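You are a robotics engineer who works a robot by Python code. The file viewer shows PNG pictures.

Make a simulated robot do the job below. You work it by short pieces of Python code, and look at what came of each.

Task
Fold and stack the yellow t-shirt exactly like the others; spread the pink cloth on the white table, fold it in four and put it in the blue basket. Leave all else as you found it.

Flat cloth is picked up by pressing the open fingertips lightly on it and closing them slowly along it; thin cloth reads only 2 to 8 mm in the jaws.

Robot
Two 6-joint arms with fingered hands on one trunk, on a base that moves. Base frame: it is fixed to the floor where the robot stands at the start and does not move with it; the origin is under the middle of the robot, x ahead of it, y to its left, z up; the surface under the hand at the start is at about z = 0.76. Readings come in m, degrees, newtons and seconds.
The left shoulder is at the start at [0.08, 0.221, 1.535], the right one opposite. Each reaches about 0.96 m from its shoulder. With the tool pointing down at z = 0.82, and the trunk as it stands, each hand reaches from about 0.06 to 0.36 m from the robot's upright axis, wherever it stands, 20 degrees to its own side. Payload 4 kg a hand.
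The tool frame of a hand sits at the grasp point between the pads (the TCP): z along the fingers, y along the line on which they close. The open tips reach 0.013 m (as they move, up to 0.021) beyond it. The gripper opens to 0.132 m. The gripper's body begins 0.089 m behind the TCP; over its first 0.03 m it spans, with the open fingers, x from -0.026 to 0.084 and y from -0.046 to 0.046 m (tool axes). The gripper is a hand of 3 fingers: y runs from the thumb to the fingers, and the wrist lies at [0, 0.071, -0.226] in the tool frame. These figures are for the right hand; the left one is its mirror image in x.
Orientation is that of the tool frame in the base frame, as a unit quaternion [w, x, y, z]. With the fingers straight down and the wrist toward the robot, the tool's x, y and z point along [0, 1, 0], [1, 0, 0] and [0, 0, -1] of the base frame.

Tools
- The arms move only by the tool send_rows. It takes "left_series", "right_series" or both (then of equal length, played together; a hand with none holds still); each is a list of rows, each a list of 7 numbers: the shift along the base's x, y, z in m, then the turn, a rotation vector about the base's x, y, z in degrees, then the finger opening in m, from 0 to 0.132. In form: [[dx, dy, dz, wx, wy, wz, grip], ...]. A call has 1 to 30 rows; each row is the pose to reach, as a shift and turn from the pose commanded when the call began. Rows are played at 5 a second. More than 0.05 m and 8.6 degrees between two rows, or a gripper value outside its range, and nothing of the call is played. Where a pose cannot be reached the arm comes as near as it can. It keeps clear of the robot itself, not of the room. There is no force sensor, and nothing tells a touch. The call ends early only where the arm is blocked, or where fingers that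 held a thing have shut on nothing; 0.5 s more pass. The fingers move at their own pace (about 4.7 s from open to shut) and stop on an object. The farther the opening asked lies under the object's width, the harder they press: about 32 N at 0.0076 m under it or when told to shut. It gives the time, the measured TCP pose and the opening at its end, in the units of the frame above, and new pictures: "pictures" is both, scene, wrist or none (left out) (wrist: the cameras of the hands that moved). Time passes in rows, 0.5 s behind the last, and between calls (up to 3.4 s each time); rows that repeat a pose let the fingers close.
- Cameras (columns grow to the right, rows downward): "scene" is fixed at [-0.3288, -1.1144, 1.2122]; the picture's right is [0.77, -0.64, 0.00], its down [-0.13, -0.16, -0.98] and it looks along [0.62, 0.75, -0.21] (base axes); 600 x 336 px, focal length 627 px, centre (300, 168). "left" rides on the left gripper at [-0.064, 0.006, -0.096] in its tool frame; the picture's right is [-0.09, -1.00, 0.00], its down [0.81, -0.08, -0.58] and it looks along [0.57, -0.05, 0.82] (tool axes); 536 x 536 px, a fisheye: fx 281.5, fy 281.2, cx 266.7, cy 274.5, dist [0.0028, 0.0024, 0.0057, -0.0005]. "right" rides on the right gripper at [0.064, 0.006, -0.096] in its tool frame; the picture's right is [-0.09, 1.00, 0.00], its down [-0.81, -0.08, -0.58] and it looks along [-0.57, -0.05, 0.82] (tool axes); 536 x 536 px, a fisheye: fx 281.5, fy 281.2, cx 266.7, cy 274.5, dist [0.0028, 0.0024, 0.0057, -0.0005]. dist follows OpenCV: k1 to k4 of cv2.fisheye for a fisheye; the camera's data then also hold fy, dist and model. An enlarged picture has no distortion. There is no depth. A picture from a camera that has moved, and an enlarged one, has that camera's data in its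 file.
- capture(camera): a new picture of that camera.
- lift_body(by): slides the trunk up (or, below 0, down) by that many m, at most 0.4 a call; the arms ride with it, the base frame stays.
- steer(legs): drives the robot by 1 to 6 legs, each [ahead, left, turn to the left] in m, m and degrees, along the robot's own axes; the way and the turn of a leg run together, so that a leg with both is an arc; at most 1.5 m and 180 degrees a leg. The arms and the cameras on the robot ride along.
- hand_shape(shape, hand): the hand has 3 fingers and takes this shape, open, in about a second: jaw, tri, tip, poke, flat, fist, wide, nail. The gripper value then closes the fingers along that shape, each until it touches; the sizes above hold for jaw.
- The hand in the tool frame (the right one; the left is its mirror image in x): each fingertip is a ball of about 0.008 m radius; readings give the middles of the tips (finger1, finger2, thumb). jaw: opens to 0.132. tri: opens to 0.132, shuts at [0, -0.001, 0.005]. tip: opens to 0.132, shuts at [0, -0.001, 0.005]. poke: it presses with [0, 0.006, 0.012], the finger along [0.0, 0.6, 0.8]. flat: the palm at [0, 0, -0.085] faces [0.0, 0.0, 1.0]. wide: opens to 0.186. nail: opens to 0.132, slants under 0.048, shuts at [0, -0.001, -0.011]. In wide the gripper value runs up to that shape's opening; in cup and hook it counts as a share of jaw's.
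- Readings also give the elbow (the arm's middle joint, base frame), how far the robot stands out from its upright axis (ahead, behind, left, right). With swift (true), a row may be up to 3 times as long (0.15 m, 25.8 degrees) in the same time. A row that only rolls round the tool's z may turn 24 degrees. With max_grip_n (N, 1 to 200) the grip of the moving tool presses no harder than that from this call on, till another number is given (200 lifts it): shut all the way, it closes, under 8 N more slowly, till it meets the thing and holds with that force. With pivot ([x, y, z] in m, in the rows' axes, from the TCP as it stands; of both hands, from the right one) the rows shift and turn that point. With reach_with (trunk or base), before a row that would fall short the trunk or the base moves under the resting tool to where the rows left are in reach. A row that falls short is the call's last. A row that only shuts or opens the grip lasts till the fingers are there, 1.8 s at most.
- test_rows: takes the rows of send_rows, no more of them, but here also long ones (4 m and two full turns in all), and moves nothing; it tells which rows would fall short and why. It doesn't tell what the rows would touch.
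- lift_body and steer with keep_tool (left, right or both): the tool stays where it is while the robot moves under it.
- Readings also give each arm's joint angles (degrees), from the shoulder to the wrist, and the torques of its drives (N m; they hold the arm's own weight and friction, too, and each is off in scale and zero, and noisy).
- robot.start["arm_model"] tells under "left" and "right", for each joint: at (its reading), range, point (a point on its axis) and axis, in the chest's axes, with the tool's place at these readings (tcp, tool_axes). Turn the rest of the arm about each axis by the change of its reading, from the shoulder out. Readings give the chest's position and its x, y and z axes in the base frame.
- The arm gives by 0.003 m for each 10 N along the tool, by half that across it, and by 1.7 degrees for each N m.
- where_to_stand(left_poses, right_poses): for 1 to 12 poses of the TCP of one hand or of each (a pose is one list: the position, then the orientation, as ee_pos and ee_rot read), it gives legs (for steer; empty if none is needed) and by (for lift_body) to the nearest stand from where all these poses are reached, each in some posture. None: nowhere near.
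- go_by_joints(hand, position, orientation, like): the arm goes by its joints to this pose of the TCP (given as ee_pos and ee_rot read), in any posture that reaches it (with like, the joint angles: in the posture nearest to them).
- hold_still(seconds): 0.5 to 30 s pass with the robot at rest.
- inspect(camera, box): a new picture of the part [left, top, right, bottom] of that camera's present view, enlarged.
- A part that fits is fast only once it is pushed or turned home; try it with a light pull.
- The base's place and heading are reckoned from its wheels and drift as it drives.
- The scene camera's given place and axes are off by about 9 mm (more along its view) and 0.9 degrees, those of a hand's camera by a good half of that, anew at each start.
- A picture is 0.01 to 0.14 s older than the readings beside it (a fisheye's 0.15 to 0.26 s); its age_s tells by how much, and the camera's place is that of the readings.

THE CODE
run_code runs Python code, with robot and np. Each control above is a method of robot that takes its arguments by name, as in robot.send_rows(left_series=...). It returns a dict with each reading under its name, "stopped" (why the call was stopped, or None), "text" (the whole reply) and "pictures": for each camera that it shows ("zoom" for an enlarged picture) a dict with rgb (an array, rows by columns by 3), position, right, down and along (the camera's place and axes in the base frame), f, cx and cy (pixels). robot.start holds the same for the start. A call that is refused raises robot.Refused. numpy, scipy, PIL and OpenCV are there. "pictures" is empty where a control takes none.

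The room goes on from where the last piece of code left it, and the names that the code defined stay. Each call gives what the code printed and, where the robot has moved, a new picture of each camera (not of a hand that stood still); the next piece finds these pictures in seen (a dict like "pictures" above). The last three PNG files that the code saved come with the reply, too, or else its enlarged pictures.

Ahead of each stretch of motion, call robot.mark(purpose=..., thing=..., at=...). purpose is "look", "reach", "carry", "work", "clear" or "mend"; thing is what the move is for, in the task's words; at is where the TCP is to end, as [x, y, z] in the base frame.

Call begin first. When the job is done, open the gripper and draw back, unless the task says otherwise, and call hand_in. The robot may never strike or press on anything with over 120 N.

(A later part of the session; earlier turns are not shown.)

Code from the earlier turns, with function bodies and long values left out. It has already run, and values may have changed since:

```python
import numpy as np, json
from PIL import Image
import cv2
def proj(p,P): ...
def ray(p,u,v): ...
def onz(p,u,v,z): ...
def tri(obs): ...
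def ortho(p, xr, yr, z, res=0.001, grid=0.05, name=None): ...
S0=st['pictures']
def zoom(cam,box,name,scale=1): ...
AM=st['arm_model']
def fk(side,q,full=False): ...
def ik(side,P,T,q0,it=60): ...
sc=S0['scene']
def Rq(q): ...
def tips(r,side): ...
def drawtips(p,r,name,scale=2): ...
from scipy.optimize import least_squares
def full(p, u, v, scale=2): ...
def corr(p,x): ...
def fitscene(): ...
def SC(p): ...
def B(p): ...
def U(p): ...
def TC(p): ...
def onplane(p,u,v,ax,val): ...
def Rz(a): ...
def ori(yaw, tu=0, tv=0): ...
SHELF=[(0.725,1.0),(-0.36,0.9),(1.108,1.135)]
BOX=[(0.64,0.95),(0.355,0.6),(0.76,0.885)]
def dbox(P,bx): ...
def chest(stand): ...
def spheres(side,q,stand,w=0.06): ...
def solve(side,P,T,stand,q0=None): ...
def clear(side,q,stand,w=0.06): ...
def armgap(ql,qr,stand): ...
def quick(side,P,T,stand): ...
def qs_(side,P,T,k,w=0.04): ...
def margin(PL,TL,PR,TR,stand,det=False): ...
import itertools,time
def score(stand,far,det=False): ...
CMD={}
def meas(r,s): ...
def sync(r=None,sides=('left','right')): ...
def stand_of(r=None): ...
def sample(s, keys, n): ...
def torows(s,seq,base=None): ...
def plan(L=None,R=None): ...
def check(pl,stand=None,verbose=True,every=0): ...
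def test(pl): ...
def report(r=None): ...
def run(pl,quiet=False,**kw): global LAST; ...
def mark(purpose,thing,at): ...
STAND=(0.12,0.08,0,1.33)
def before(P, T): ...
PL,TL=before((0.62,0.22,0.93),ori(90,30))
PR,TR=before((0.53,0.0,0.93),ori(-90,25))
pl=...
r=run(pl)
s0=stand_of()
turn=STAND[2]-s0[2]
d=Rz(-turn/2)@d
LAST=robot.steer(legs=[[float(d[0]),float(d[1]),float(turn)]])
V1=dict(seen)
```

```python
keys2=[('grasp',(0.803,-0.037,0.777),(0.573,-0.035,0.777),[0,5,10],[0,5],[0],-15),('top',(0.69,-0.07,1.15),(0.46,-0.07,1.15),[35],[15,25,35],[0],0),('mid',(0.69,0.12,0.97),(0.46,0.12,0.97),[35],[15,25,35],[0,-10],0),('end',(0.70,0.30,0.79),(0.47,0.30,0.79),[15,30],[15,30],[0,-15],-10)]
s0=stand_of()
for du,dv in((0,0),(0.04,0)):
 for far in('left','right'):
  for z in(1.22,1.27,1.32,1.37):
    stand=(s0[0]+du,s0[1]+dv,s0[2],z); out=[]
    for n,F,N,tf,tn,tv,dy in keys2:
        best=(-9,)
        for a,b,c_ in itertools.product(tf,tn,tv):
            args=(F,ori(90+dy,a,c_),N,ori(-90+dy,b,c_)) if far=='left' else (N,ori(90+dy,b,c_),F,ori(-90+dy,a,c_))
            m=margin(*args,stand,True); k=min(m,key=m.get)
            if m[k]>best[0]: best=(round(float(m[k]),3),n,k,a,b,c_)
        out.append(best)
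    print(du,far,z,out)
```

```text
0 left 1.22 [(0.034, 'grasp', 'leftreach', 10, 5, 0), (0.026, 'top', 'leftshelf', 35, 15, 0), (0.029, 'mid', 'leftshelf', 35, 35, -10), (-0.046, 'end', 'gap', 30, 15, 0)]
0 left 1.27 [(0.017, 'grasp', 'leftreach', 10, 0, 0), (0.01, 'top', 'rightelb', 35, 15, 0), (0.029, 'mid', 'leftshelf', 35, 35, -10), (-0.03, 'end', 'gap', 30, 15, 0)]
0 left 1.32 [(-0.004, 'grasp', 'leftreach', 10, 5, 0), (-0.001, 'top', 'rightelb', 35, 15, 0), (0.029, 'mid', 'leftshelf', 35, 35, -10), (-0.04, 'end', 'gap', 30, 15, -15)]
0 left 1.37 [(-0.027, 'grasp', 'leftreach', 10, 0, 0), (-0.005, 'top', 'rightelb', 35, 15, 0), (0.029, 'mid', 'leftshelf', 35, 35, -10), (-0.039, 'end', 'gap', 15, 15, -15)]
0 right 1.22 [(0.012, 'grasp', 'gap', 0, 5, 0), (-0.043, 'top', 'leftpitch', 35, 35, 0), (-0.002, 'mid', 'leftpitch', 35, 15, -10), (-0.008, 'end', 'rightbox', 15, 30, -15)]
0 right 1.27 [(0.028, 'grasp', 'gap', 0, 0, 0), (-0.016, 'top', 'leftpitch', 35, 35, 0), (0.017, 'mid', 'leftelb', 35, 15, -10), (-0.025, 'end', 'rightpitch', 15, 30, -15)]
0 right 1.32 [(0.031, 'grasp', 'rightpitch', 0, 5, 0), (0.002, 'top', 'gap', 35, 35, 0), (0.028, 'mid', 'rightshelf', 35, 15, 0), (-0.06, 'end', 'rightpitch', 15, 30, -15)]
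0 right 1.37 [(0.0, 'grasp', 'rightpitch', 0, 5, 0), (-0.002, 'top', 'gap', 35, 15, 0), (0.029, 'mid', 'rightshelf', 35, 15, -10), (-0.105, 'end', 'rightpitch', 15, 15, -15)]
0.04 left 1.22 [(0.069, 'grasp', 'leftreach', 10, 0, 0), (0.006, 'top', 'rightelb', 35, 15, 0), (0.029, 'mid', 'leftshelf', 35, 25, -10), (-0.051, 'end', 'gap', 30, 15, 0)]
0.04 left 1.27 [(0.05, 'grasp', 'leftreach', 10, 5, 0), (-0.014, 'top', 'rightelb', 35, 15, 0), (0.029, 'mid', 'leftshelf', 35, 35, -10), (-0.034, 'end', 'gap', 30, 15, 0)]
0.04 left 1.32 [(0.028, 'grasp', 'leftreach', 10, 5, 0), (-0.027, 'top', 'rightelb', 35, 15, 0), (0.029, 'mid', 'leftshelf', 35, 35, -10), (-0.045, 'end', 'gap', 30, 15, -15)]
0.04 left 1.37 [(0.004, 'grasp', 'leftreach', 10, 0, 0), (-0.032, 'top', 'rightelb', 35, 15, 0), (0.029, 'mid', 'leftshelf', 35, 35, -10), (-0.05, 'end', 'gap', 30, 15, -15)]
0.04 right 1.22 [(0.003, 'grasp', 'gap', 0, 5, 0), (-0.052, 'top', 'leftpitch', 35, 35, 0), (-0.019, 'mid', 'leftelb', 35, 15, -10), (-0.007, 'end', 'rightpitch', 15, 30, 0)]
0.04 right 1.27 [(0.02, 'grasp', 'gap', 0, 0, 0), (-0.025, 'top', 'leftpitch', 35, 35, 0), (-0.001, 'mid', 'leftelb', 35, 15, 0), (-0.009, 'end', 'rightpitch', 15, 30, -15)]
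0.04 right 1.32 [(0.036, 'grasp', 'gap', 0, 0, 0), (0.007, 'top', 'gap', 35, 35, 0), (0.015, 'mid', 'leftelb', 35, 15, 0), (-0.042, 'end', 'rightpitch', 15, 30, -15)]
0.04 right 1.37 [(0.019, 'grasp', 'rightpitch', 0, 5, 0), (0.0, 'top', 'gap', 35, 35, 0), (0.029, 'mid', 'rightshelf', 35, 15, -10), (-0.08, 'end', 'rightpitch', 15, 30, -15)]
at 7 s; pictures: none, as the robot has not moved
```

```python
def baseclear(stand):
    C=Rz(stand[2])[:2,:2]; o=np.array(stand[:2]); m=9
    for leg in[(0.475,0.305),(0.395,0.395),(0.475,-0.315)]:
        p=np.abs(C.T@(np.array(leg)-o))-np.array([0.285-0.06,0.24-0.06]); m=min(m,np.linalg.norm(np.maximum(p,0))-0.06-0.028)
    return m
def side_opts(s,P,opts,stand):
    out=[]
    for o in opts:
        T=ori((90 if s=='left' else -90)+o[0],o[1],o[2]); k=quick(s,P,T,stand); c,r=qs_(s,P,T,k)
        m=min(0.712-k['L'],(146-k['el'])*0.004,(114-k['pitch'])*0.004,(k['pitch']-10)*0.004,float((dbox(c,SHELF)-r).min())+0.01,float((dbox(c,BOX)-r).min())+0.01)
        out.append((m,o,c,r))
    return out
def bestpair(PL,oL,PR,oR,stand):
    A=side_opts('left',PL,oL,stand);Bq=side_opts('right',PR,oR,stand); best=(-9,)
    for a in A:
        if a[0]<best[0]: continue
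        for b in Bq:
            if b[0]<best[0]: continue
            g=float((np.linalg.norm(a[2][:,None]-b[2][None],axis=-1)-a[3][:,None]-b[3][None]).min())
            m=min(a[0],b[0],g)
            if m>best[0]: best=(round(m,3),a[1],b[1],round(a[0],3),round(b[0],3),round(g,3))
    return best
PP=itertools.product
keys3=[('grasp',(0.803,-0.037,0.777),list(PP([-15],[0,5,10],[0])),(0.573,-0.035,0.777),list(PP([-15],[0,5],[0]))),
('top',(0.69,-0.07,1.15),list(PP([0],[35],[0,-10])),(0.46,-0.07,1.15),list(PP([0],[15,25],[0,10]))),
('end',(0.70,0.30,0.79),list(PP([-15,0,15],[15,30],[0,-20])),(0.47,0.30,0.79),list(PP([-15,0,15],[0,15],[0,15]))),
('half0',(0.725,-0.02,0.78),list(PP([-15,0],[0,10],[0])),(0.595,-0.02,0.78),list(PP([-15,0],[5,15],[0]))),
('half1',(0.725,0.30,0.8),list(PP([-15,0,15],[0,15],[0,-15])),(0.595,0.30,0.8),list(PP([-15,0,15],[5,20],[0,10]))),
('stack',(0.675,-0.13,0.83),list(PP([0],[0,15],[0,-15])),(0.545,-0.145,0.83),list(PP([0],[15,30],[0,-15])))]
res=[]
for u,v,h,z in PP((0.06,0.09,0.118,0.15),(0.078,0.12,0.16,0.2,0.25),(-0.3,-10,-20,-30,-40),(1.22,1.27,1.32)):
    stand=(u,v,h,z); bc=baseclear(stand)
    if bc<0.02: continue
    o=[]
    for n,F,oF,N,oN in keys3:
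        o.append(bestpair(F,oF,N,oN,stand))
        if o[-1][0]<-0.01: break
    res.append((min(x[0] for x in o),stand,round(bc,3),o))
res.sort(key=lambda r:-r[0])
for r in res[:6]+[r for r in res if r[1][:3]==(0.118,0.078,-0.3)]:
    print(r[:3]); print('   ',[tuple(float(y) if not isinstance(y,tuple) else y for y in x) for x in r[3]])
```

```text
(0.02, (0.09, 0.25, -40, 1.32), np.float64(0.027))
    [(0.038, (-15, 10, 0), (-15, 5, 0), 0.038, 0.079, 0.089), (0.026, (0, 35, 0), (0, 25, 10), 0.026, 0.145, 0.062), (0.02, (15, 15, 0), (15, 15, 15), 0.02, 0.045, 0.025), (0.029, (-15, 0, 0), (-15, 15, 0), 0.069, 0.05, 0.029), (0.024, (0, 0, 0), (15, 20, 10), 0.024, 0.024, 0.027), (0.06, (0, 0, -15), (0, 30, 0), 0.06, 0.117, 0.063)]
(0.017, (0.06, 0.25, -30, 1.22), np.float64(0.025))
    [(0.019, (-15, 10, 0), (-15, 5, 0), 0.019, 0.127, 0.089), (0.026, (0, 35, 0), (0, 25, 10), 0.026, 0.147, 0.062), (0.02, (15, 15, 0), (15, 0, 15), 0.02, 0.112, 0.021), (0.029, (-15, 0, 0), (-15, 15, 0), 0.06, 0.095, 0.029), (0.017, (15, 0, 0), (-15, 5, 10), 0.021, 0.031, 0.017), (0.06, (0, 0, -15), (0, 30, 0), 0.06, 0.157, 0.063)]
(0.016, (0.06, 0.25, -40, 1.27), np.float64(0.053))
    [(0.037, (-15, 10, 0), (-15, 5, 0), 0.037, 0.079, 0.089), (0.026, (0, 35, 0), (0, 25, 10), 0.026, 0.17, 0.062), (0.019, (15, 30, 0), (15, 15, 15), 0.019, 0.065, 0.022), (0.029, (-15, 0, 0), (-15, 15, 0), 0.069, 0.063, 0.029), (0.016, (15, 0, 0), (15, 20, 10), 0.021, 0.039, 0.016), (0.06, (0, 0, -15), (0, 30, 0), 0.06, 0.127, 0.063)]
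(np.float64(0.016), (0.06, 0.25, -40, 1.32), np.float64(0.053))
    [(0.016, (-15, 10, 0), (-15, 0, 0), 0.016, 0.041, 0.08), (0.026, (0, 35, 0), (0, 25, 10), 0.026, 0.166, 0.062), (0.02, (15, 15, 0), (15, 15, 15), 0.02, 0.044, 0.025), (0.029, (-15, 0, 0), (-15, 15, 0), 0.054, 0.039, 0.029), (0.016, (15, 0, 0), (15, 20, 10), 0.021, 0.016, 0.034), (0.06, (0, 0, -15), (0, 30, 0), 0.06, 0.106, 0.063)]
(0.014, (0.06, 0.2, -30, 1.27), np.float64(0.056))
    [(0.027, (-15, 10, 0), (-15, 0, 0), 0.027, 0.104, 0.08), (0.026, (0, 35, 0), (0, 25, 10), 0.026, 0.122, 0.062), (0.019, (0, 30, 0), (15, 0, 15), 0.019, 0.079, 0.02), (0.029, (-15, 0, 0), (-15, 15, 0), 0.066, 0.06, 0.029), (0.014, (15, 0, 0), (15, 20, 10), 0.021, 0.025, 0.014), (0.06, (0, 0, -15), (0, 30, 0), 0.06, 0.126, 0.063)]
(0.013, (0.09, 0.25, -40, 1.27), np.float64(0.027))
    [(0.06, (-15, 10, 0), (-15, 5, 0), 0.06, 0.103, 0.089), (0.026, (0, 35, 0), (0, 25, 10), 0.026, 0.149, 0.062), (0.019, (15, 30, 0), (15, 15, 15), 0.019, 0.065, 0.022), (0.029, (-15, 0, 0), (-15, 15, 0), 0.069, 0.073, 0.029), (0.013, (15, 0, 0), (15, 20, 10), 0.021, 0.046, 0.013), (0.06, (0, 0, -15), (0, 30, 0), 0.06, 0.137, 0.063)]
(0.004, (0.118, 0.078, -0.3, 1.27), np.float64(0.052))
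    [(0.016, (-15, 10, 0), (-15, 5, 0), 0.016, 0.083, 0.089), (0.01, (0, 35, -10), (0, 15, 0), 0.026, 0.01, 0.054), (0.005, (15, 30, 0), (15, 0, 15), 0.019, 0.021, 0.005), (0.029, (-15, 0, 0), (-15, 15, 0), 0.056, 0.041, 0.029), (0.004, (15, 0, 0), (15, 5, 10), 0.021, 0.036, 0.004), (0.06, (0, 0, -15), (0, 30, 0), 0.06, 0.094, 0.063)]
(-0.002, (0.118, 0.078, -0.3, 1.22), np.float64(0.052))
    [(0.034, (-15, 10, 0), (-15, 0, 0), 0.034, 0.128, 0.08), (0.026, (0, 35, 0), (0, 15, 0), 0.026, 0.027, 0.037), (-0.002, (15, 30, 0), (0, 0, 15), 0.019, 0.014, -0.002), (0.029, (-15, 0, 0), (-15, 15, 0), 0.069, 0.071, 0.029), (0.006, (15, 15, 0), (15, 20, 10), 0.023, 0.025, 0.006), (0.06, (0, 0, -15), (0, 30, 0), 0.06, 0.07, 0.063)]
(np.float64(-0.004), (0.118, 0.078, -0.3, 1.32), np.float64(0.052))
    [(-0.004, (-15, 10, 0), (-15, 0, 0), -0.004, 0.073, 0.08), (0.0, (0, 35, -10), (0, 15, 10), 0.026, 0.0, 0.064), (-0.001, (-15, 15, 0), (15, 0, 15), 0.02, -0.001, 0.009), (0.022, (0, 0, 0), (0, 15, 0), 0.05, 0.056, 0.022), (0.005, (-15, 0, 0), (15, 5, 0), 0.024, 0.026, 0.005), (0.06, (0, 0, -15), (0, 30, 0), 0.06, 0.088, 0.063)]
at 7 s; pictures: none, as the robot has not moved
```

```python
def feas(s,P,T,stand):
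    best=(-9,None)
    for a,b in((0,0),(45,100),(-45,-100),(0,160),(0,-160)):
        c0,C=chest(stand); k=quick(s,P,T,stand); q0=k['q0']; q0=[q0[0],q0[1],0,q0[3],a,-70,b]
        q,e=ik(s,C.T@(np.array(P)-c0),C.T@T,q0,30)
        if e<1e-3 and q[5]<0:
            rg=np.array(AM[s]['range']); lim=np.minimum(q-rg[:,0],rg[:,1]-q); lim[2]=99
            if lim.min()>best[0]: best=(lim.min(),q)
    return best
for z in(1.27,1.4):
  stand=(0.118,0.078,-0.3,z); print('z',z)
  for s,P in[('right',(0.785,0.04,0.777)),('right',(0.865,0.04,0.79)),('right',(0.455,0.04,0.777)),('right',(0.66,0.04,0.8)),('left',(0.70,0.30,0.777)),('left',(0.78,0.30,0.79)),('left',(0.54,0.30,0.777))]:
    o=[]
    for yaw in range(-180,180,20):
        m,q=feas(s,P,ori(yaw,5),stand)
        if q is not None: o.append(f'{yaw}:{q[6]:.0f}/{m:.0f}')
    print(s,P,' '.join(o))
```

```text
z 1.27
right (0.785, 0.04, 0.777) -180:-158/14 -140:152/20 -120:130/42 -100:111/33 -80:93/23 -60:76/13 -40:57/5 -20:38/0 20:-1/1 60:-42/1 80:-61/7 100:-80/15 120:-97/25 140:-115/36 160:-135/37
right (0.865, 0.04, 0.79) -180:-159/13 -140:147/25 -120:124/48 -100:103/40 -80:81/20 120:-90/30 140:-111/44 160:-133/39
right (0.455, 0.04, 0.777) -180:-136/17 -160:-158/14 -120:150/15 -100:129/17 -80:113/18 -60:99/5 140:-104/10 160:-118/19
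right (0.66, 0.04, 0.8) -180:-156/16 -140:159/13 -120:139/33 -100:121/24 -80:105/13 -60:90/1 120:-102/11 140:-118/22 160:-136/33
left (0.7, 0.3, 0.777) -160:-157/15 -140:-135/37 -120:-117/27 -100:-101/15 -80:-85/3 80:85/3 100:101/15 120:117/26 140:135/37 160:156/16
left (0.78, 0.3, 0.79) -160:-156/16 -140:-135/37 -120:-116/30 -100:-99/19 -80:-82/8 80:82/8 100:99/19 120:116/30 140:135/37 160:156/16
left (0.54, 0.3, 0.777) -160:-155/17 -140:-133/19 -120:-116/22 -100:-101/9 100:101/9 120:116/22 140:133/19 160:154/18
z 1.4
right (0.785, 0.04, 0.777) -180:-149/23 -140:143/29 -120:116/49 -100:95/41 -80:75/27 120:-78/29 140:-98/42 160:-120/50
right (0.865, 0.04, 0.79) -160:168/4
right (0.455, 0.04, 0.777) -180:-123/37 -160:-149/23 -120:142/30 -100:117/37 -80:99/36 -60:84/23 -40:70/10 -20:55/0 100:-58/2 120:-73/13 140:-88/26 160:-104/39
right (0.66, 0.04, 0.8) -180:-147/25 -140:154/18 -120:129/43 -100:109/41 -80:92/29 -60:76/17 -40:59/8 -20:42/0 80:-55/6 100:-72/15 120:-88/26 140:-104/38 160:-124/48
left (0.7, 0.3, 0.777) -160:-149/23 -140:-124/48 -120:-104/43 -100:-87/31 -80:-71/20 -60:-55/11 -40:-37/4 40:37/4 60:54/10 80:71/20 100:87/31 120:104/43 140:123/49 160:148/24
left (0.78, 0.3, 0.79) -160:-149/23 -140:-123/49 -120:-102/47 -100:-84/36 -80:-67/27 -60:-49/21 60:49/21 80:67/27 100:84/36 120:102/47 140:122/50 160:148/24
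left (0.54, 0.3, 0.777) -160:-146/26 -140:-121/40 -120:-102/39 -100:-87/25 -80:-72/13 -60:-57/2 60:56/2 80:71/13 100:86/25 120:102/39 140:120/40 160:146/26
at 7 s; pictures: none, as the robot has not moved
```

```python
s0=stand_of()
ok=True
for z in(1.45,1.4,1.35,1.3,1.27):
    o=[solve(s,*CMD[s],(*s0[:3],z),LAST[s+'_joint angles']) for s in('left','right')]; print(z,o[0][0].round(0),o[1][0].round(0),round(o[0][1]+o[1][1],4)); ok&=o[0][1]+o[1][1]<0.002
if ok:
    mark('reach','yellow t-shirt',(0.803,-0.037,0.80))
    LAST=robot.lift_body(by=-0.265,keep_tool='both'); report(); sync()
    GL,GRt=(0.803,-0.037),(0.573,-0.035)
    pl=plan([(7,(0.72,0.09,0.865),ori(82,25),0.05),(14,(*GL,0.795),ori(75,9),0.045)],[(14,(*GRt,0.795),ori(-105,2),0.045)])
    w=check(pl,every=4); test(pl)
```

```text
1.45 [ -2. -11.   0. 116.  40. -78.  82.] [-18. -21.   0. 125.  33. -72.  97.] 0.0004
1.4 [ -2. -10.   0. 123.  39. -84.  87.] [-18. -19.   0. 132.  31. -80. 102.] 0.0001
1.35 [ -2.  -6.   0. 129.  39. -92.  93.] [-18. -15.   0. 139.  31. -88. 107.] 0.0
1.3 [ -2.  -2.   0. 134.  39. -99.  99.] [-18. -10.   0. 144.  31. -97. 113.] 0.0001
1.27 [  -2.    2.    0.  137.   40. -104.  103.] [ -18.   -6.    0.  147.   32. -103.  117.] 0.0002
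left pos [0.6161, 0.219, 0.9327] off [0.9 0.7 0.3] mm 0.0 deg grip 0.0604 tipz [0.9343, 0.9228, 0.9277] q [-2.2, -1.3, 0.0, 134.4, 39.2, -99.1, 99.7] tau [0.18, 8.25, -0.78, 6.54, 0.16, 0.51, -0.04]
right pos [0.5262, -0.0008, 0.9314] off [ 0.9  0.7 -0.3] mm 0.0 deg grip 0.0597 tipz [0.9321, 0.9224, 0.9271] q [-16.9, -9.9, 0.0, 144.5, 31.5, -97.8, 112.7] tau [-0.84, 4.38, 0.48, 6.46, 0.2, 0.59, 0.1]
t 11.4 stopped None stand [ 0.118  0.078 -0.3    1.299]
1 [ -2.  -1.   0. 133.  39. -99.  99.] [-18. -10.   0. 144.  31. -97. 113.]
5 [-13.   9.   0. 115.  33. -92.  99.] [-14.  -8.   0. 137.  33. -96. 115.]
9 [-20.  23.   0.  87.  33. -85.  98.] [-10.  -5.   0. 125.  35. -94. 118.]
13 [-24.  46.   0.  43.  37. -76.  91.] [ -7.  -3.   0. 115.  36. -93. 119.]
14 [-24.  48.   0.  38.  37. -75.  90.] [ -7.  -3.   0. 115.  37. -93. 119.]
14 rows {'l_err': (-0.0, 14), 'l_step': (-0.034, 5), 'l_turn': (-3.372, 11), 'l_dq': (-11.95, 12), 'l_lim': (13.747, 1), 'l_shelf': (0.02, 10), 'r_err': (-0.0, 14), 'r_step': (-0.016, 7), 'r_turn': (-2.909, 8), 'r_dq': (-3.134, 8), 'r_lim': (3.308, 1), 'gap': (0.066, 9)}
every row is in reach
left fingertips at the last pose, as now bent (base frame): [[0.808, -0.167, 0.792], [0.787, -0.156, 0.789], [0.763, -0.23, 0.789]]
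right fingertips at the last pose, as now bent (base frame): [[0.549, -0.187, 0.79], [0.527, -0.176, 0.789], [0.572, -0.113, 0.791]]
at 11 s; pictures: scene
```

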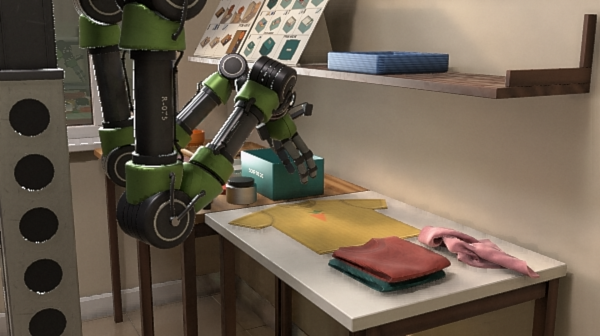

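```python
pl=plan([(7,(0.715,0.09,0.84),ori(82,25),0.05),(14,(*GL,0.785),ori(75,9),0.045)],[(14,(*GRt,0.785),ori(-105,2),0.045)])
w=check(pl)
if w['l_shelf'][0]>0.02:
    r=run(pl)
    def zoomat(P,half,name=None,scale=2,cam='scene'):
        uv=proj(TC(SC(sc)),np.array(P,float)); hw=half; hh=half*336/600
        box=[uv[0]-hw,uv[1]-hh,uv[0]+hw,uv[1]+hh]
        dx=max(0,-box[0])-max(0,box[2]-600); dy=max(0,-box[1])-max(0,box[3]-336)
        box=[int(round(box[0]+dx)),int(round(box[1]+dy)),int(round(box[2]+dx)),int(round(box[3]+dy))]
        p=robot.inspect(camera='scene',box=box)['pictures']['zoom']
        if name: Image.fromarray(cv2.resize(p['rgb'],None,fx=scale,fy=scale,interpolation=cv2.INTER_CUBIC)).save(name)
        return TC(SC(p))
    zoomat((0.69,-0.03,0.82),90,'z0.png')
```

```text
14 rows {'l_err': (-0.0, 14), 'l_step': (-0.036, 5), 'l_turn': (-3.372, 11), 'l_dq': (-12.194, 12), 'l_lim': (13.822, 1), 'l_shelf': (0.038, 14), 'r_err': (-0.0, 14), 'r_step': (-0.017, 7), 'r_turn': (-2.909, 8), 'r_dq': (-3.271, 8), 'r_lim': (3.322, 1), 'gap': (0.064, 9)}
left pos [0.8033, -0.038, 0.7834] off [ 0.3 -1.  -1.6] mm 0.2 deg grip 0.0469 tipz [0.7815, 0.7783, 0.7782] q [-24.6, 49.2, 0.0, 35.0, 37.7, -72.6, 88.5] tau [0.49, 22.63, -0.91, 7.23, 0.22, 0.2, -0.02]
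right pos [0.5727, -0.0359, 0.7851] off [-0.3 -0.9  0.1] mm 0.2 deg grip 0.0452 tipz [0.78, 0.7796, 0.7809] q [-6.2, -3.3, 0.0, 114.5, 36.7, -91.9, 117.8] tau [-0.75, 6.73, 0.58, 7.3, 0.28, 0.43, 0.1]
t 14.8 stopped None stand [ 0.118  0.078 -0.3    1.299]
at 15 s; pictures: scene, right, left, z0.png
```

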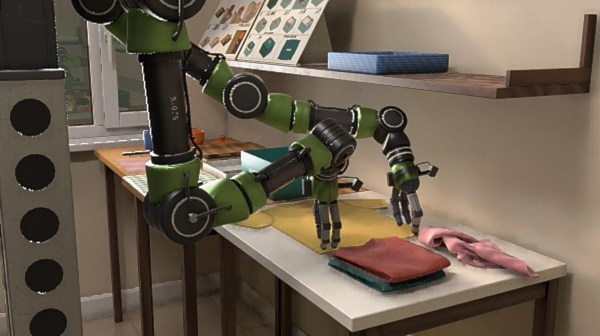

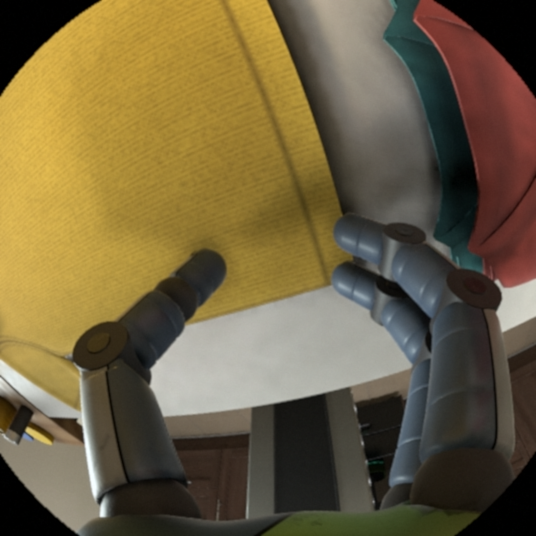

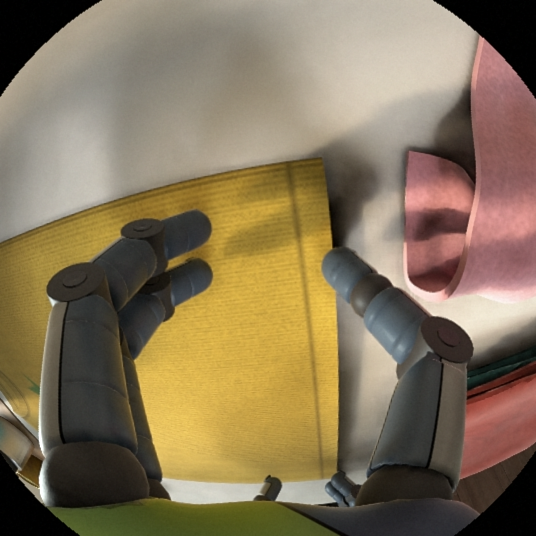

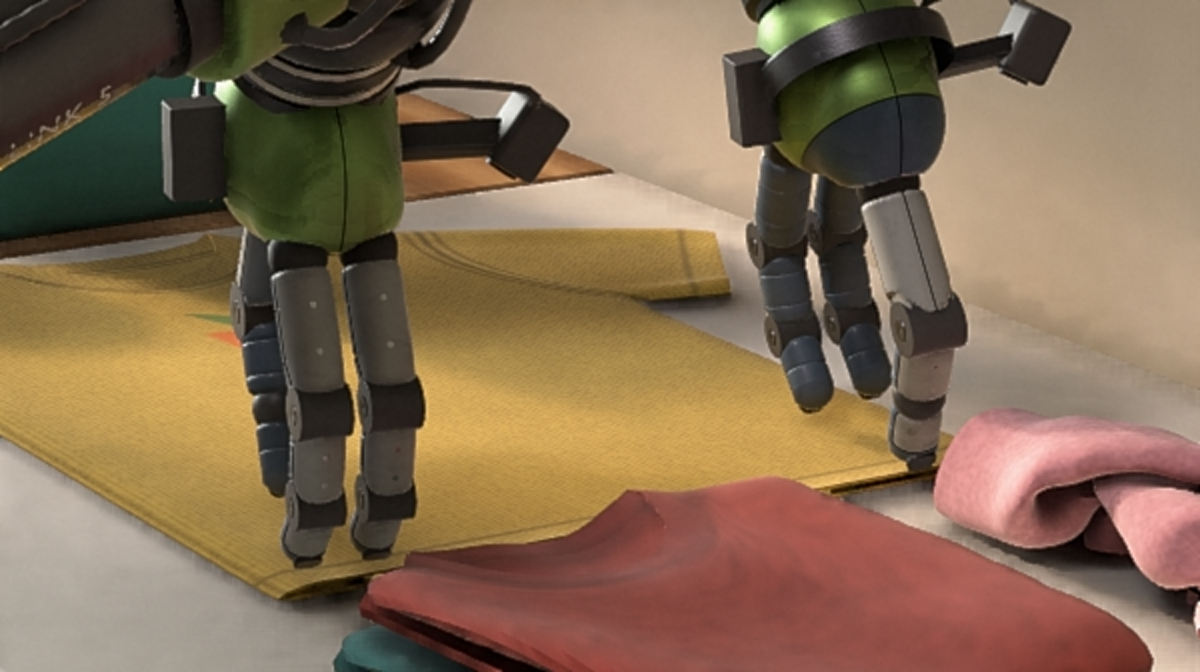

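```python
def topview(cam,cen,half=0.09,z=0.765,res=0.0003,pic=None,showtips=True,grid=0.02):
    p=TC(pic or seen[cam]); xr=(cen[0]-half,cen[0]+half); yr=(cen[1]-half,cen[1]+half)
    im=ortho(p,xr,yr,z,res=res,grid=grid)
    if showtips:
      for s in('left','right'):
        for t in tips(LAST,s):
            t=U(t); cv2.circle(im,(int((yr[1]-t[1])/res),int((xr[1]-t[0])/res)),int(0.008/res),(255,0,0),1)
    return im
def save(name,*ims): Image.fromarray(np.hstack(ims)).save(name)
save('o1.png',topview('left',GL),topview('right',GRt))
print(tri([(TC(seen['left']),322,157),(TC(V1['left']),481,119)]))
print(tri([(TC(seen['left']),322,157),(TC(S0['right']),531,138)]))
# hand camera check against own tips
for s in('left','right'): print(s,proj(seen[s],tips(LAST,s)).round(0).tolist())
```

```text
(array([ 0.84 , -0.07 ,  0.765]), [0.003119192699965352, 0.0031191926999652396])
(array([ 0.842, -0.065,  0.77 ]), [0.0027921287281813135, 0.0027921287281813096])
left [[195.0, 230.0], [195.0, 279.0], [340.0, 267.0]]
right [[339.0, 227.0], [336.0, 275.0], [196.0, 264.0]]
at 15 s; pictures: o1.png
```

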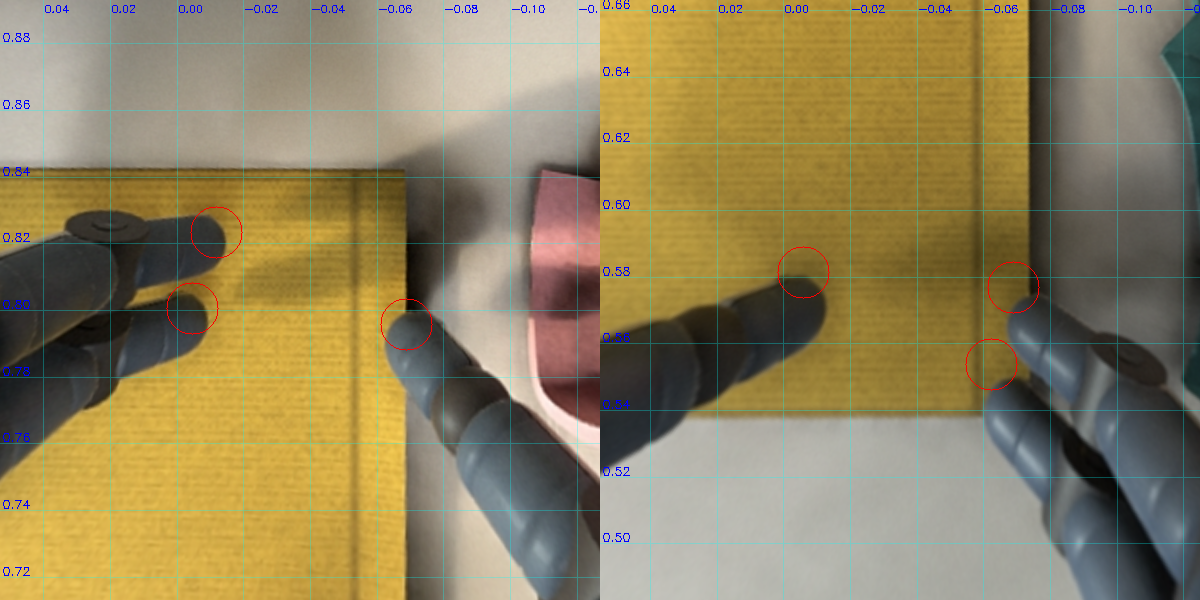

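```python
V2=dict(seen); R2=LAST
def crop(p,u,v,h=30,s=5):
    im=cv2.getRectSubPix(p['rgb'],(2*h+1,2*h+1),(float(u),float(v))); im=cv2.resize(im,None,fx=s,fy=s,interpolation=cv2.INTER_CUBIC)
    im=(255*(im/255.)**0.6).astype(np.uint8); c=im.shape[0]//2
    cv2.circle(im,(c,c),2,(255,0,0),-1); cv2.circle(im,(c,c),int(19*s),(255,0,0),1); return im
TP={'left':[(192,230),(193,277),(341,267)],'right':[(355,235),(352,281),(207,268)]}
Image.fromarray(np.vstack([np.hstack([crop(V2[s],u-.5,v-.5) for u,v in TP[s]]) for s in TP])).save('c.png')
```

```text
at 15 s; pictures: c.png
```

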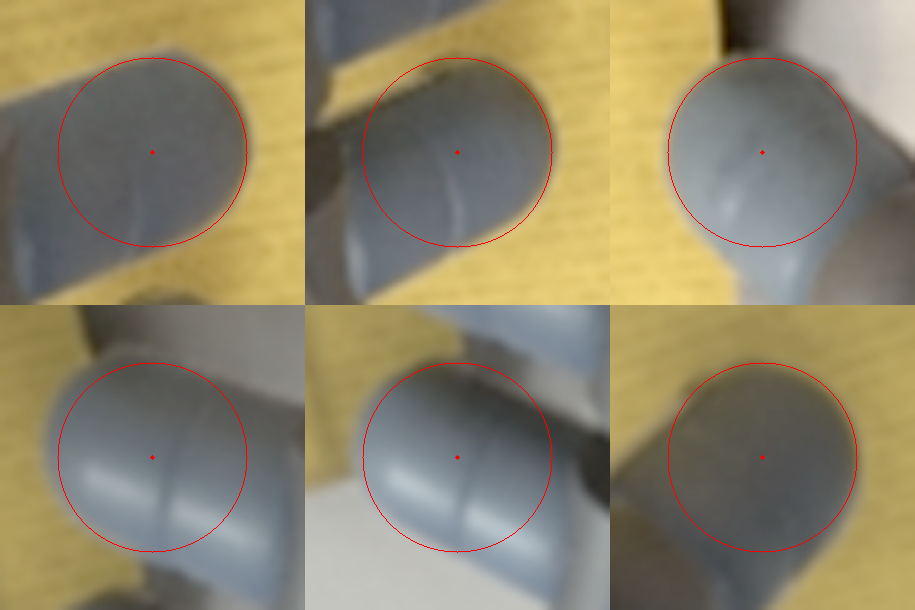

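```python
TP={'left':[(193,229),(194,276),(341,266.5)],'right':[(353,232.5),(350.5,279),(207,268)]}
def corrh(p,x):   # correction in the camera's own axes
    M=np.c_[p['right'],p['down'],p['along']]; return corr(p,np.r_[M@x[:3],M@x[3:]])
FE={'armN':[('left',V1,310,333),('right',V1,129,246)],'slvN':[('left',V1,242,401),('right',V1,96,322)],'ct':[('left',V1,355,211),('right',V1,148,123)],'c2':[('left',V1,294,172),('right',V1,101,113)],
'c3':[('left',V1,286,210),('right',V1,95,146)],'NL':[('left',V1,143,400),('right',V1,42,334)],'armF':[('left',V1,326,71),('right',V1,126,19)],'hemF':[('left',V1,481,119),('left',V2,322,157)],'hemN':[('right',V1,343,222),('right',V2,334,286)]}
names=list(FE); X0=np.array([tri([(V[s],u,v) for s,V,u,v in FE[n]])[0] for n in names])
def fb(x):
    xc={'left':x[:6],'right':x[6:12]}; r=[]
    for s in TP: r.append(((proj(corrh(V2[s],xc[s]),tips(R2,s))-np.array(TP[s]))/1.5).ravel())
    for i,n in enumerate(names):
        P=x[13+3*i:16+3*i]
        for s,V,u,v in FE[n]: r.append((proj(corrh(V[s],xc[s]),P)-[u,v])/(4 if n=='hemN' else 1.2))
        r.append([(P[2]-(x[12]-(0.004 if n=='NL' else 0)))/0.002])
    return np.r_[np.concatenate(r),x[:3]/0.004,x[3:6]/0.008,x[6:9]/0.004,x[9:12]/0.008]
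so=least_squares(fb,np.r_[np.zeros(12),0.764,X0.ravel()])
XH={'left':so.x[:6],'right':so.x[6:12]}
for s in XH: print(s,(XH[s][:3]*1000).round(1),np.degrees(XH[s][3:]).round(2))
print('cloth z',so.x[12],'rms',np.sqrt(np.mean(so.fun**2)))
for i,n in enumerate(names): print(n,U(so.x[13+3*i:16+3*i]).round(4).tolist())
def HC(s,p=None): return TC(corrh(p or seen[s],XH[s]))
def topview(cam,cen,half=0.09,z=0.765,res=0.0003,pic=None,showtips=True,grid=0.02):
    p=HC(cam,pic) if cam!='scene' else TC(SC(pic or seen[cam])); hh=half if np.ndim(half) else (half,half); xr=(cen[0]-hh[0],cen[0]+hh[0]); yr=(cen[1]-hh[1],cen[1]+hh[1])
    im=ortho(p,xr,yr,z,res=res,grid=grid)
    if showtips:
      for s in('left','right'):
        for t in tips(LAST,s):
            t=U(t); cv2.circle(im,(int((yr[1]-t[1])/res),int((xr[1]-t[0])/res)),int(0.008/res),(255,0,0),1)
    return im
save('o1.png',topview('left',GL),topview('right',GRt))
```

```text
left [0.7 1.3 1. ] [ 0.38 -0.22 -0.51]
right [-5.6 -2.2  3. ] [-0.07  0.02  0.08]
cloth z 0.7664005588470145 rms 0.5731551335686373
armN [0.5393, 0.1601, 0.7661]
slvN [0.4536, 0.2263, 0.7669]
ct [0.6712, 0.1254, 0.7671]
c2 [0.7044, 0.1915, 0.7653]
c3 [0.663, 0.1974, 0.7666]
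NL [0.4339, 0.3454, 0.7625]
armF [0.8405, 0.1626, 0.7668]
hemF [0.8417, -0.0679, 0.7657]
hemN [0.5423, -0.0578, 0.7665]
at 15 s; pictures: o1.png
```

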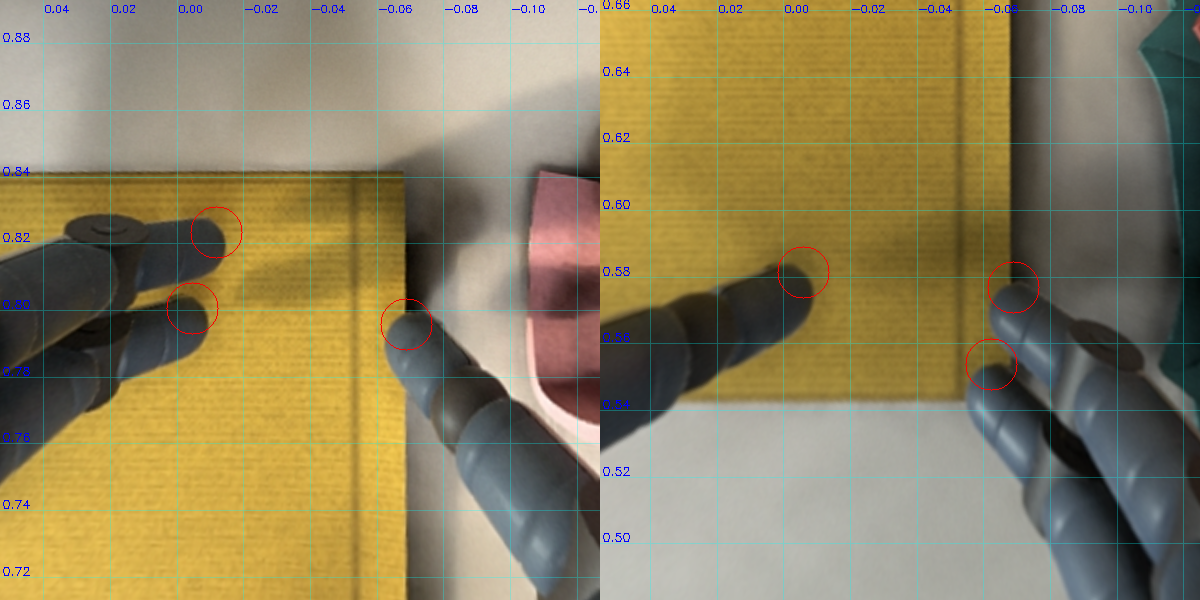

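```python
mark('reach','yellow t-shirt',(0.803,-0.029,0.776))
r=run(plan([(2,(0.803,-0.029,0.783),None,None),(4,(0.803,-0.029,0.7765),None,None)],[(2,(0.576,-0.027,0.782),None,None),(4,(0.576,-0.027,0.775),None,None)]))
print(r['left_fingertips'],r['right_fingertips'])
zoomat((0.69,-0.03,0.79),70,'z0.png')
```

```text
left pos [0.8034, -0.0304, 0.7771] off [ 0.4 -1.4  0.6] mm 0.2 deg grip 0.0469 tipz [0.7752, 0.772, 0.7719] q [-24.0, 48.9, 0.0, 34.4, 38.0, -72.3, 87.4] tau [0.72, 20.18, -0.64, 6.04, 0.0, -0.04, 0.04]
right pos [0.576, -0.028, 0.7764] off [-0.  -1.   1.4] mm 0.3 deg grip 0.0452 tipz [0.7715, 0.771, 0.7721] q [-7.5, -2.9, 0.0, 112.5, 36.1, -90.0, 117.8] tau [-1.29, 6.28, 0.64, 5.49, 0.22, 0.28, 0.18]
t 16.1 stopped None stand [ 0.118  0.078 -0.3    1.299]
[[-0.012, 0.0303, 0.0049], [0.0122, 0.0311, 0.0045], [0.0, -0.032, 0.004]] [[0.0122, 0.0309, 0.0052], [-0.0117, 0.0307, 0.0048], [0.0004, -0.0311, 0.0045]]
at 16 s; pictures: scene, right, left, z0.png
```

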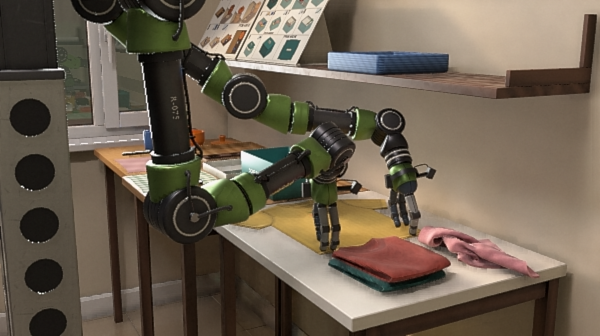

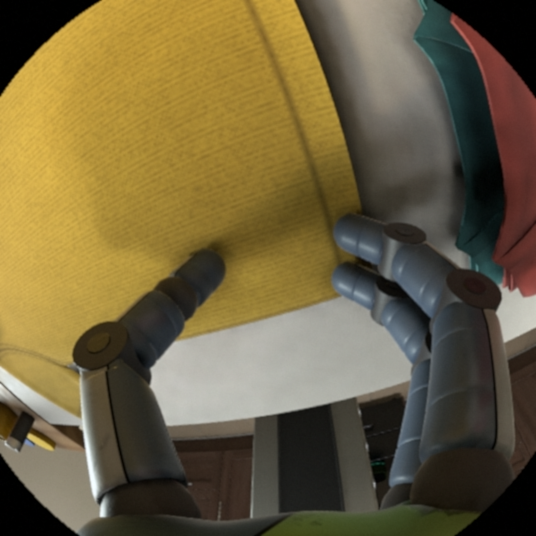

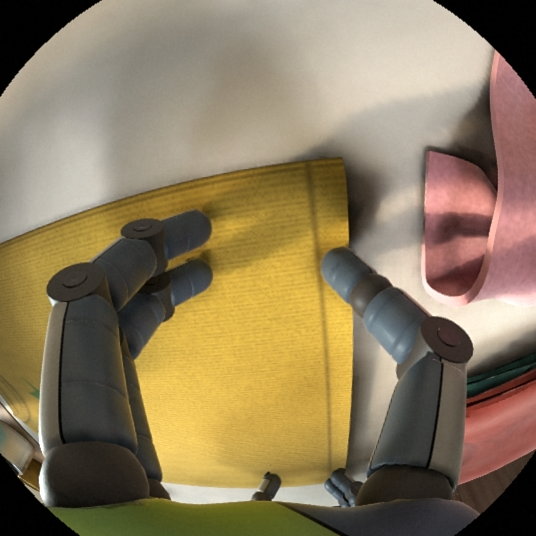

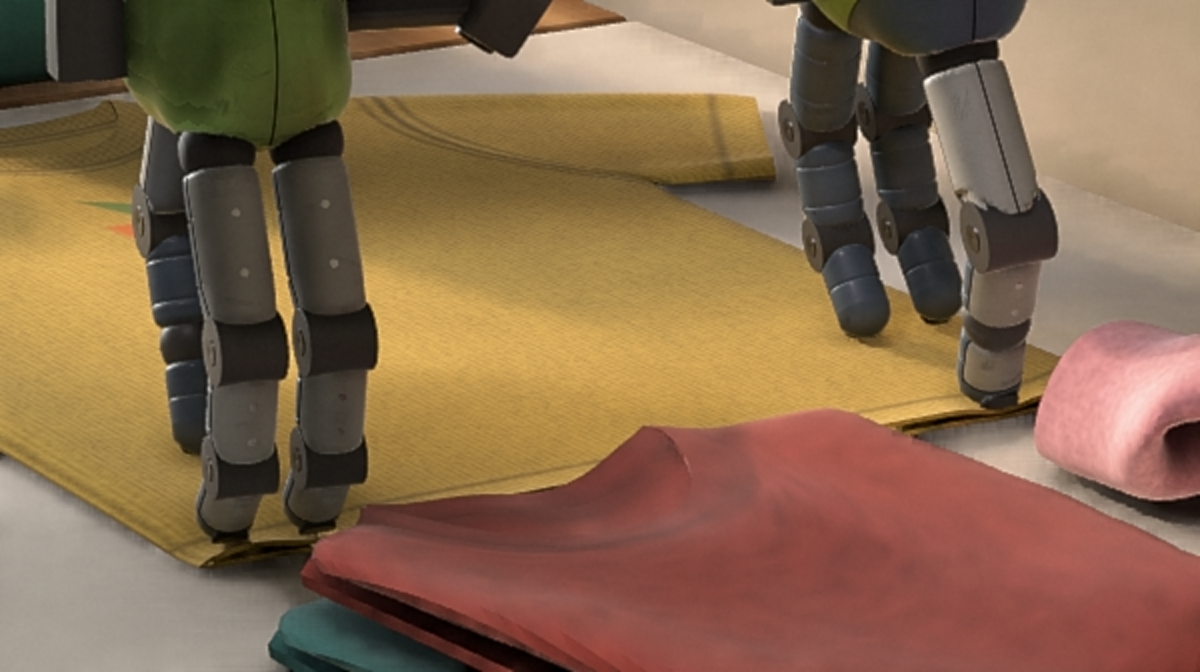

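```python
mark('work','yellow t-shirt',(0.803,-0.029,0.775))
r=run(plan([(1,(0.803,-0.029,0.7748),None,0.045),(11,None,None,0.0),(13,None,None,0.0)],[(1,(0.576,-0.027,0.774),None,0.045),(11,None,None,0.0),(13,None,None,0.0)]))
print(r['left_fingertips'],r['right_fingertips'])
zoomat((0.69,-0.03,0.79),70,'z0.png')
```

```text
left pos [0.8033, -0.0303, 0.7742] off [ 0.3 -1.3 -0.6] mm 0.1 deg grip 0.0099 tipz [0.7747, 0.772, 0.7748] q [-24.0, 49.1, 0.0, 33.6, 38.0, -71.9, 87.1] tau [-0.08, 21.51, -0.82, 6.78, 0.18, 0.14, 0.01]
right pos [0.5759, -0.0279, 0.7741] off [-0.1 -0.9  0.1] mm 0.2 deg grip 0.0083 tipz [0.7712, 0.7705, 0.7734] q [-7.4, -3.0, 0.0, 112.3, 36.3, -89.7, 117.5] tau [-0.82, 6.69, 0.6, 6.93, 0.34, 0.36, 0.15]
t 21.5 stopped None stand [ 0.118  0.078 -0.3    1.299]
[[-0.0124, 0.0058, 0.0016], [0.0118, 0.0067, 0.0007], [-0.0001, -0.0051, -0.0008]] [[0.0121, 0.0042, 0.0033], [-0.0118, 0.0064, 0.0031], [-0.0007, -0.0044, 0.0007]]
at 22 s; pictures: scene, right, left, z0.png
```

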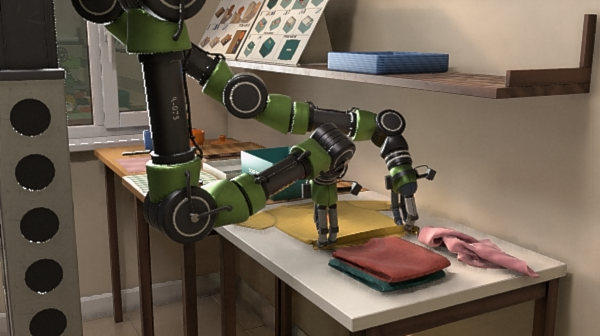

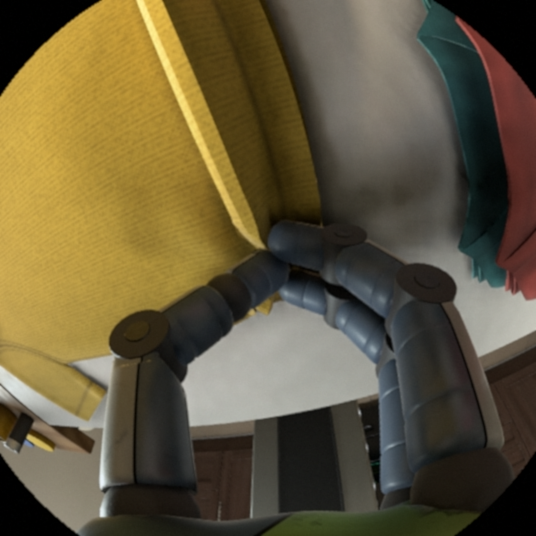

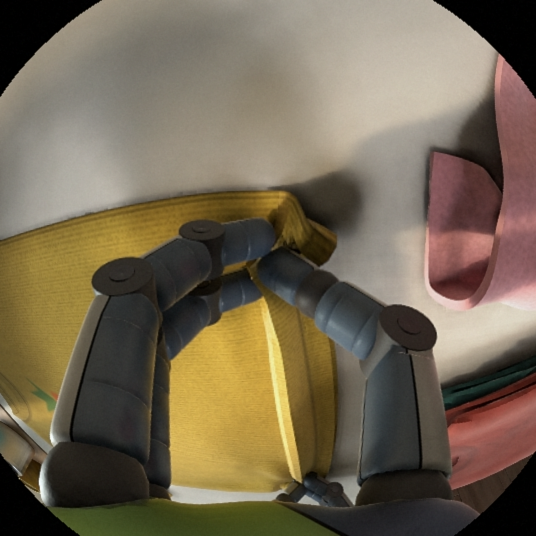

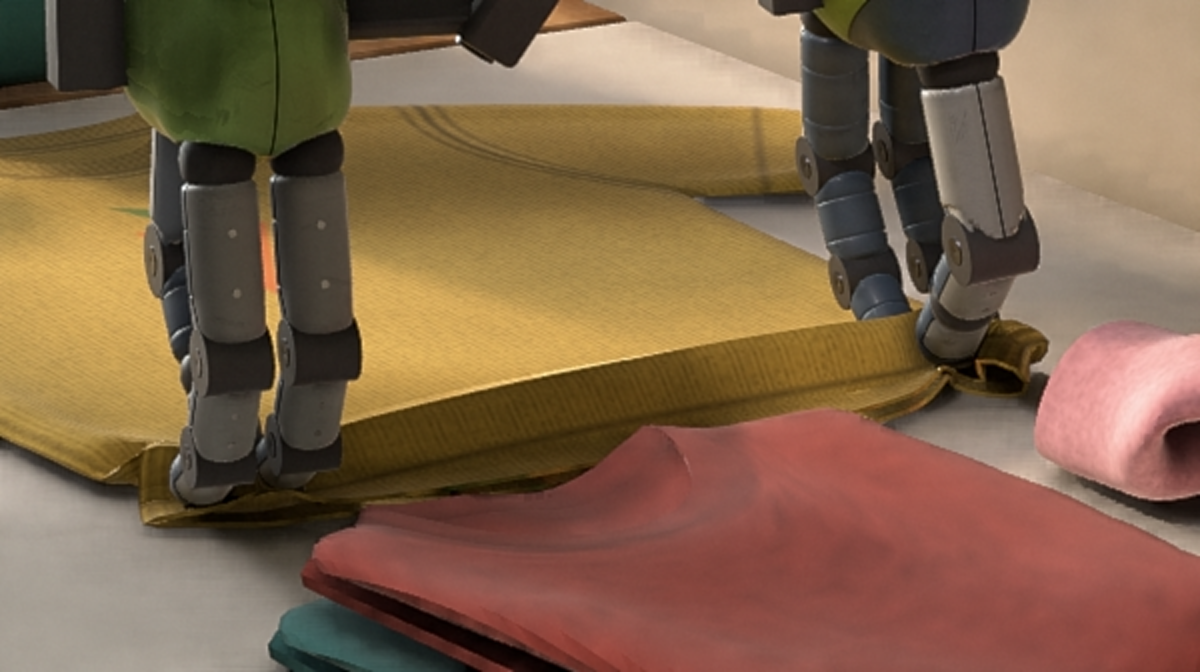

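```python
D=0.227
Lk=[(6,(0.755,-0.012,0.83),ori(78,20),0),(12,(0.69,-0.02,0.915),ori(85,33),0),(22,(0.68,-0.062,1.118),ori(90,35),0)]
Rk=[(6,(0.755-D,-0.010,0.83),ori(-102,7),0),(12,(0.69-D,-0.019,0.915),ori(-95,12),0),(22,(0.68-D,-0.062,1.118),ori(-90,15),0)]
pl=plan(Lk,Rk); w=check(pl,every=4); test(pl)
```

```text
1 [-24.  47.   0.  38.  38. -73.  88.] [ -8.  -3.   0. 112.  36. -89. 118.]
5 [-25.  31.   0.  72.  32. -80.  97.] [-12.  -8.   0. 124.  35. -91. 121.]
9 [-30.  20.   0.  96.  25. -79. 105.] [-14. -14.   0. 138.  35. -97. 122.]
13 [-34.  17.   0. 109.  19. -81. 112.] [ -14.  -12.    0.  147.   37. -108.  125.]
17 [-37.  27.   0. 114.  15. -92. 120.] [  -8.    6.    0.  147.   51. -115.  141.]
21 [ -39.   36.    0.  114.   13. -100.  124.] [  -1.   31.    0.  147.   81. -115.  172.]
22 [ -39.   37.    0.  114.   13. -100.  125.] [  -0.   33.    0.  147.   83. -115.  172.]
22 rows {'l_err': (-0.0, 22), 'l_step': (-0.028, 16), 'l_turn': (-3.058, 9), 'l_dq': (-9.354, 3), 'l_lim': (14.504, 22), 'l_shelf': (0.017, 15), 'r_err': (-0.171, 21), 'r_step': (-0.028, 16), 'r_turn': (-1.664, 9), 'r_dq': (-9.595, 19), 'r_lim': (0.0, 12), 'gap': (-0.042, 21)}
right hand would fall short: row 12, 13, 14, 15, 16, 17, 18, 19, 20, 21, 22 (row 12: joint 3 at its end (1 is at the shoulder); short by 0.007 m and 0.0 degrees; the last pose is in reach with the trunk moved by 0.25 m; with reach_with the robot looks for a place from which the rows are in reach)
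left fingertips at the last pose, as now bent (base frame): [[0.666, -0.192, 1.122], [0.647, -0.187, 1.109], [0.653, -0.2, 1.118]]
right fingertips at the last pose, as now bent (base frame): [[0.443, -0.157, 1.119], [0.42, -0.155, 1.112], [0.433, -0.146, 1.118]]
at 22 s; pictures: scene
```

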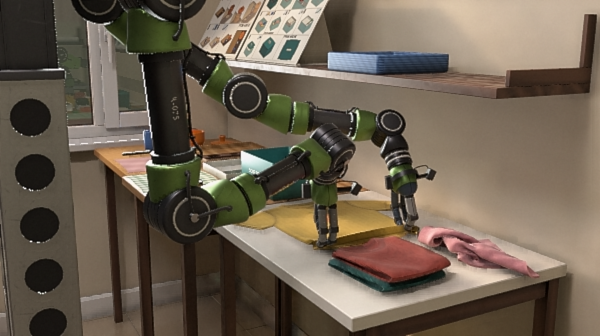

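```python
def gapinfo(ql,qr,stand):
    a,ra=spheres('left',ql,stand,0);b,rb=spheres('right',qr,stand,0)
    G=np.linalg.norm(a[:,None]-b[None],axis=-1)-ra[:,None]-rb[None]; return round(float(G.min()),3),np.unravel_index(G.argmin(),G.shape)
Lk=[(6,(0.745,-0.022,0.825),ori(79,22),0),(13,(0.683,-0.055,0.885),ori(88,34),0)]
Rk=[(6,(0.745-D,-0.021,0.825),ori(-101,6),0),(13,(0.683-D,-0.055,0.885),ori(-93,10),0)]
pl=plan(Lk,Rk); w=check(pl,every=4); test(pl)
s0=stand_of(); hi=(*s0[:3],s0[3]+0.23)
for PLx,TLx,PRx,TRx in[((0.683,-0.055,1.115),ori(88,34),(0.456,-0.055,1.115),ori(-93,10)),((0.69,0.1,0.97),ori(90,34),(0.463,0.1,0.97),ori(-90,10))]+[((0.70,0.295,0.79),ori(90,a,b),(0.473,0.295,0.79),ori(-90,c_,d_)) for a,b,c_,d_ in[(25,-15,10,0),(25,-15,10,-15),(25,-25,10,-15),(15,-15,10,0),(25,-15,20,0),(25,-15,0,0)]]:
    ql,el=solve('left',PLx,TLx,hi,[-20,20,0,80,30,-80,100]); qr,er=solve('right',PRx,TRx,hi,[-20,0,0,100,30,-80,110])
    print(ql.round(0),round(el,3),qr.round(0),round(er,3),gapinfo(ql,qr,hi),clear('left',ql,hi,0))
```

```text
1 [-24.  46.   0.  38.  37. -73.  88.] [ -8.  -3.   0. 112.  36. -89. 118.]
5 [-27.  29.   0.  75.  31. -78.  98.] [-10.  -9.   0. 125.  36. -93. 119.]
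9 [-32.  19.   0.  94.  23. -74. 107.] [ -9. -15.   0. 137.  38. -99. 117.]
13 [-38.  15.   0. 102.  16. -70. 115.] [  -5.  -18.    0.  145.   41. -106.  113.]
13 rows {'l_err': (-0.0, 13), 'l_step': (-0.018, 9), 'l_turn': (-2.985, 4), 'l_dq': (-10.049, 3), 'l_lim': (36.479, 1), 'l_shelf': (0.039, 5), 'r_err': (-0.0, 13), 'r_step': (-0.018, 9), 'r_turn': (-1.705, 9), 'r_dq': (-3.58, 4), 'r_lim': (2.26, 13), 'gap': (0.035, 13)}
every row is in reach
left fingertips at the last pose, as now bent (base frame): [[0.671, -0.186, 0.889], [0.652, -0.18, 0.876], [0.657, -0.194, 0.885]]
right fingertips at the last pose, as now bent (base frame): [[0.447, -0.151, 0.885], [0.424, -0.148, 0.88], [0.437, -0.139, 0.885]]
[-38.  15.   0. 102.  16. -70. 115.] 0.0 [  -5.  -18.    0.  145.   41. -106.  113.] 0.0 (0.035, (np.int64(13), np.int64(16))) {'shelf': 0.024, 'box': 0.401, 'jar': 0.34, 'wall': 0.274}
[-19.   1.   0.  96.  34. -57.  88.] 0.0 [-38. -15.   0. 117.  27. -71. 122.] 0.0 (0.032, (np.int64(13), np.int64(16))) {'shelf': 0.017, 'box': 0.243, 'jar': 0.285, 'wall': 0.267}
[ 17.  20.   0.  36.  65. -72.  32.] 0.0 [-58.  15.   0.  52.  27. -31. 125.] 0.0 (0.068, (np.int64(15), np.int64(16))) {'shelf': 0.137, 'box': -0.014, 'jar': 0.028, 'wall': 0.238}
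[ 17.  20.   0.  36.  65. -72.  32.] 0.0 [-62.  26.   0.  37.   7. -37. 143.] 0.0 (0.026, (np.int64(7), np.int64(12))) {'shelf': 0.137, 'box': -0.014, 'jar': 0.028, 'wall': 0.238}
[ 21.  27.   0.  22.  71. -79.  24.] 0.012 [-62.  26.   0.  37.   7. -37. 143.] 0.0 (0.053, (np.int64(7), np.int64(12))) {'shelf': 0.146, 'box': -0.027, 'jar': 0.019, 'wall': 0.245}
[ 16.  28.   0.  24.  61. -73.  39.] 0.0 [-58.  15.   0.  52.  27. -31. 125.] 0.0 (0.085, (np.int64(15), np.int64(16))) {'shelf': 0.103, 'box': -0.013, 'jar': 0.039, 'wall': 0.218}
[ 17.  20.   0.  36.  65. -72.  32.] 0.0 [-62.  13.   0.  54.  11. -23. 136.] 0.0 (0.088, (np.int64(14), np.int64(16))) {'shelf': 0.137, 'box': -0.014, 'jar': 0.028, 'wall': 0.238}
[ 17.  20.   0.  36.  65. -72.  32.] 0.0 [-54.  20.   0.  46.  38. -38. 118.] 0.0 (0.05, (np.int64(15), np.int64(16))) {'shelf': 0.137, 'box': -0.014, 'jar': 0.028, 'wall': 0.238}
at 22 s; pictures: scene
```

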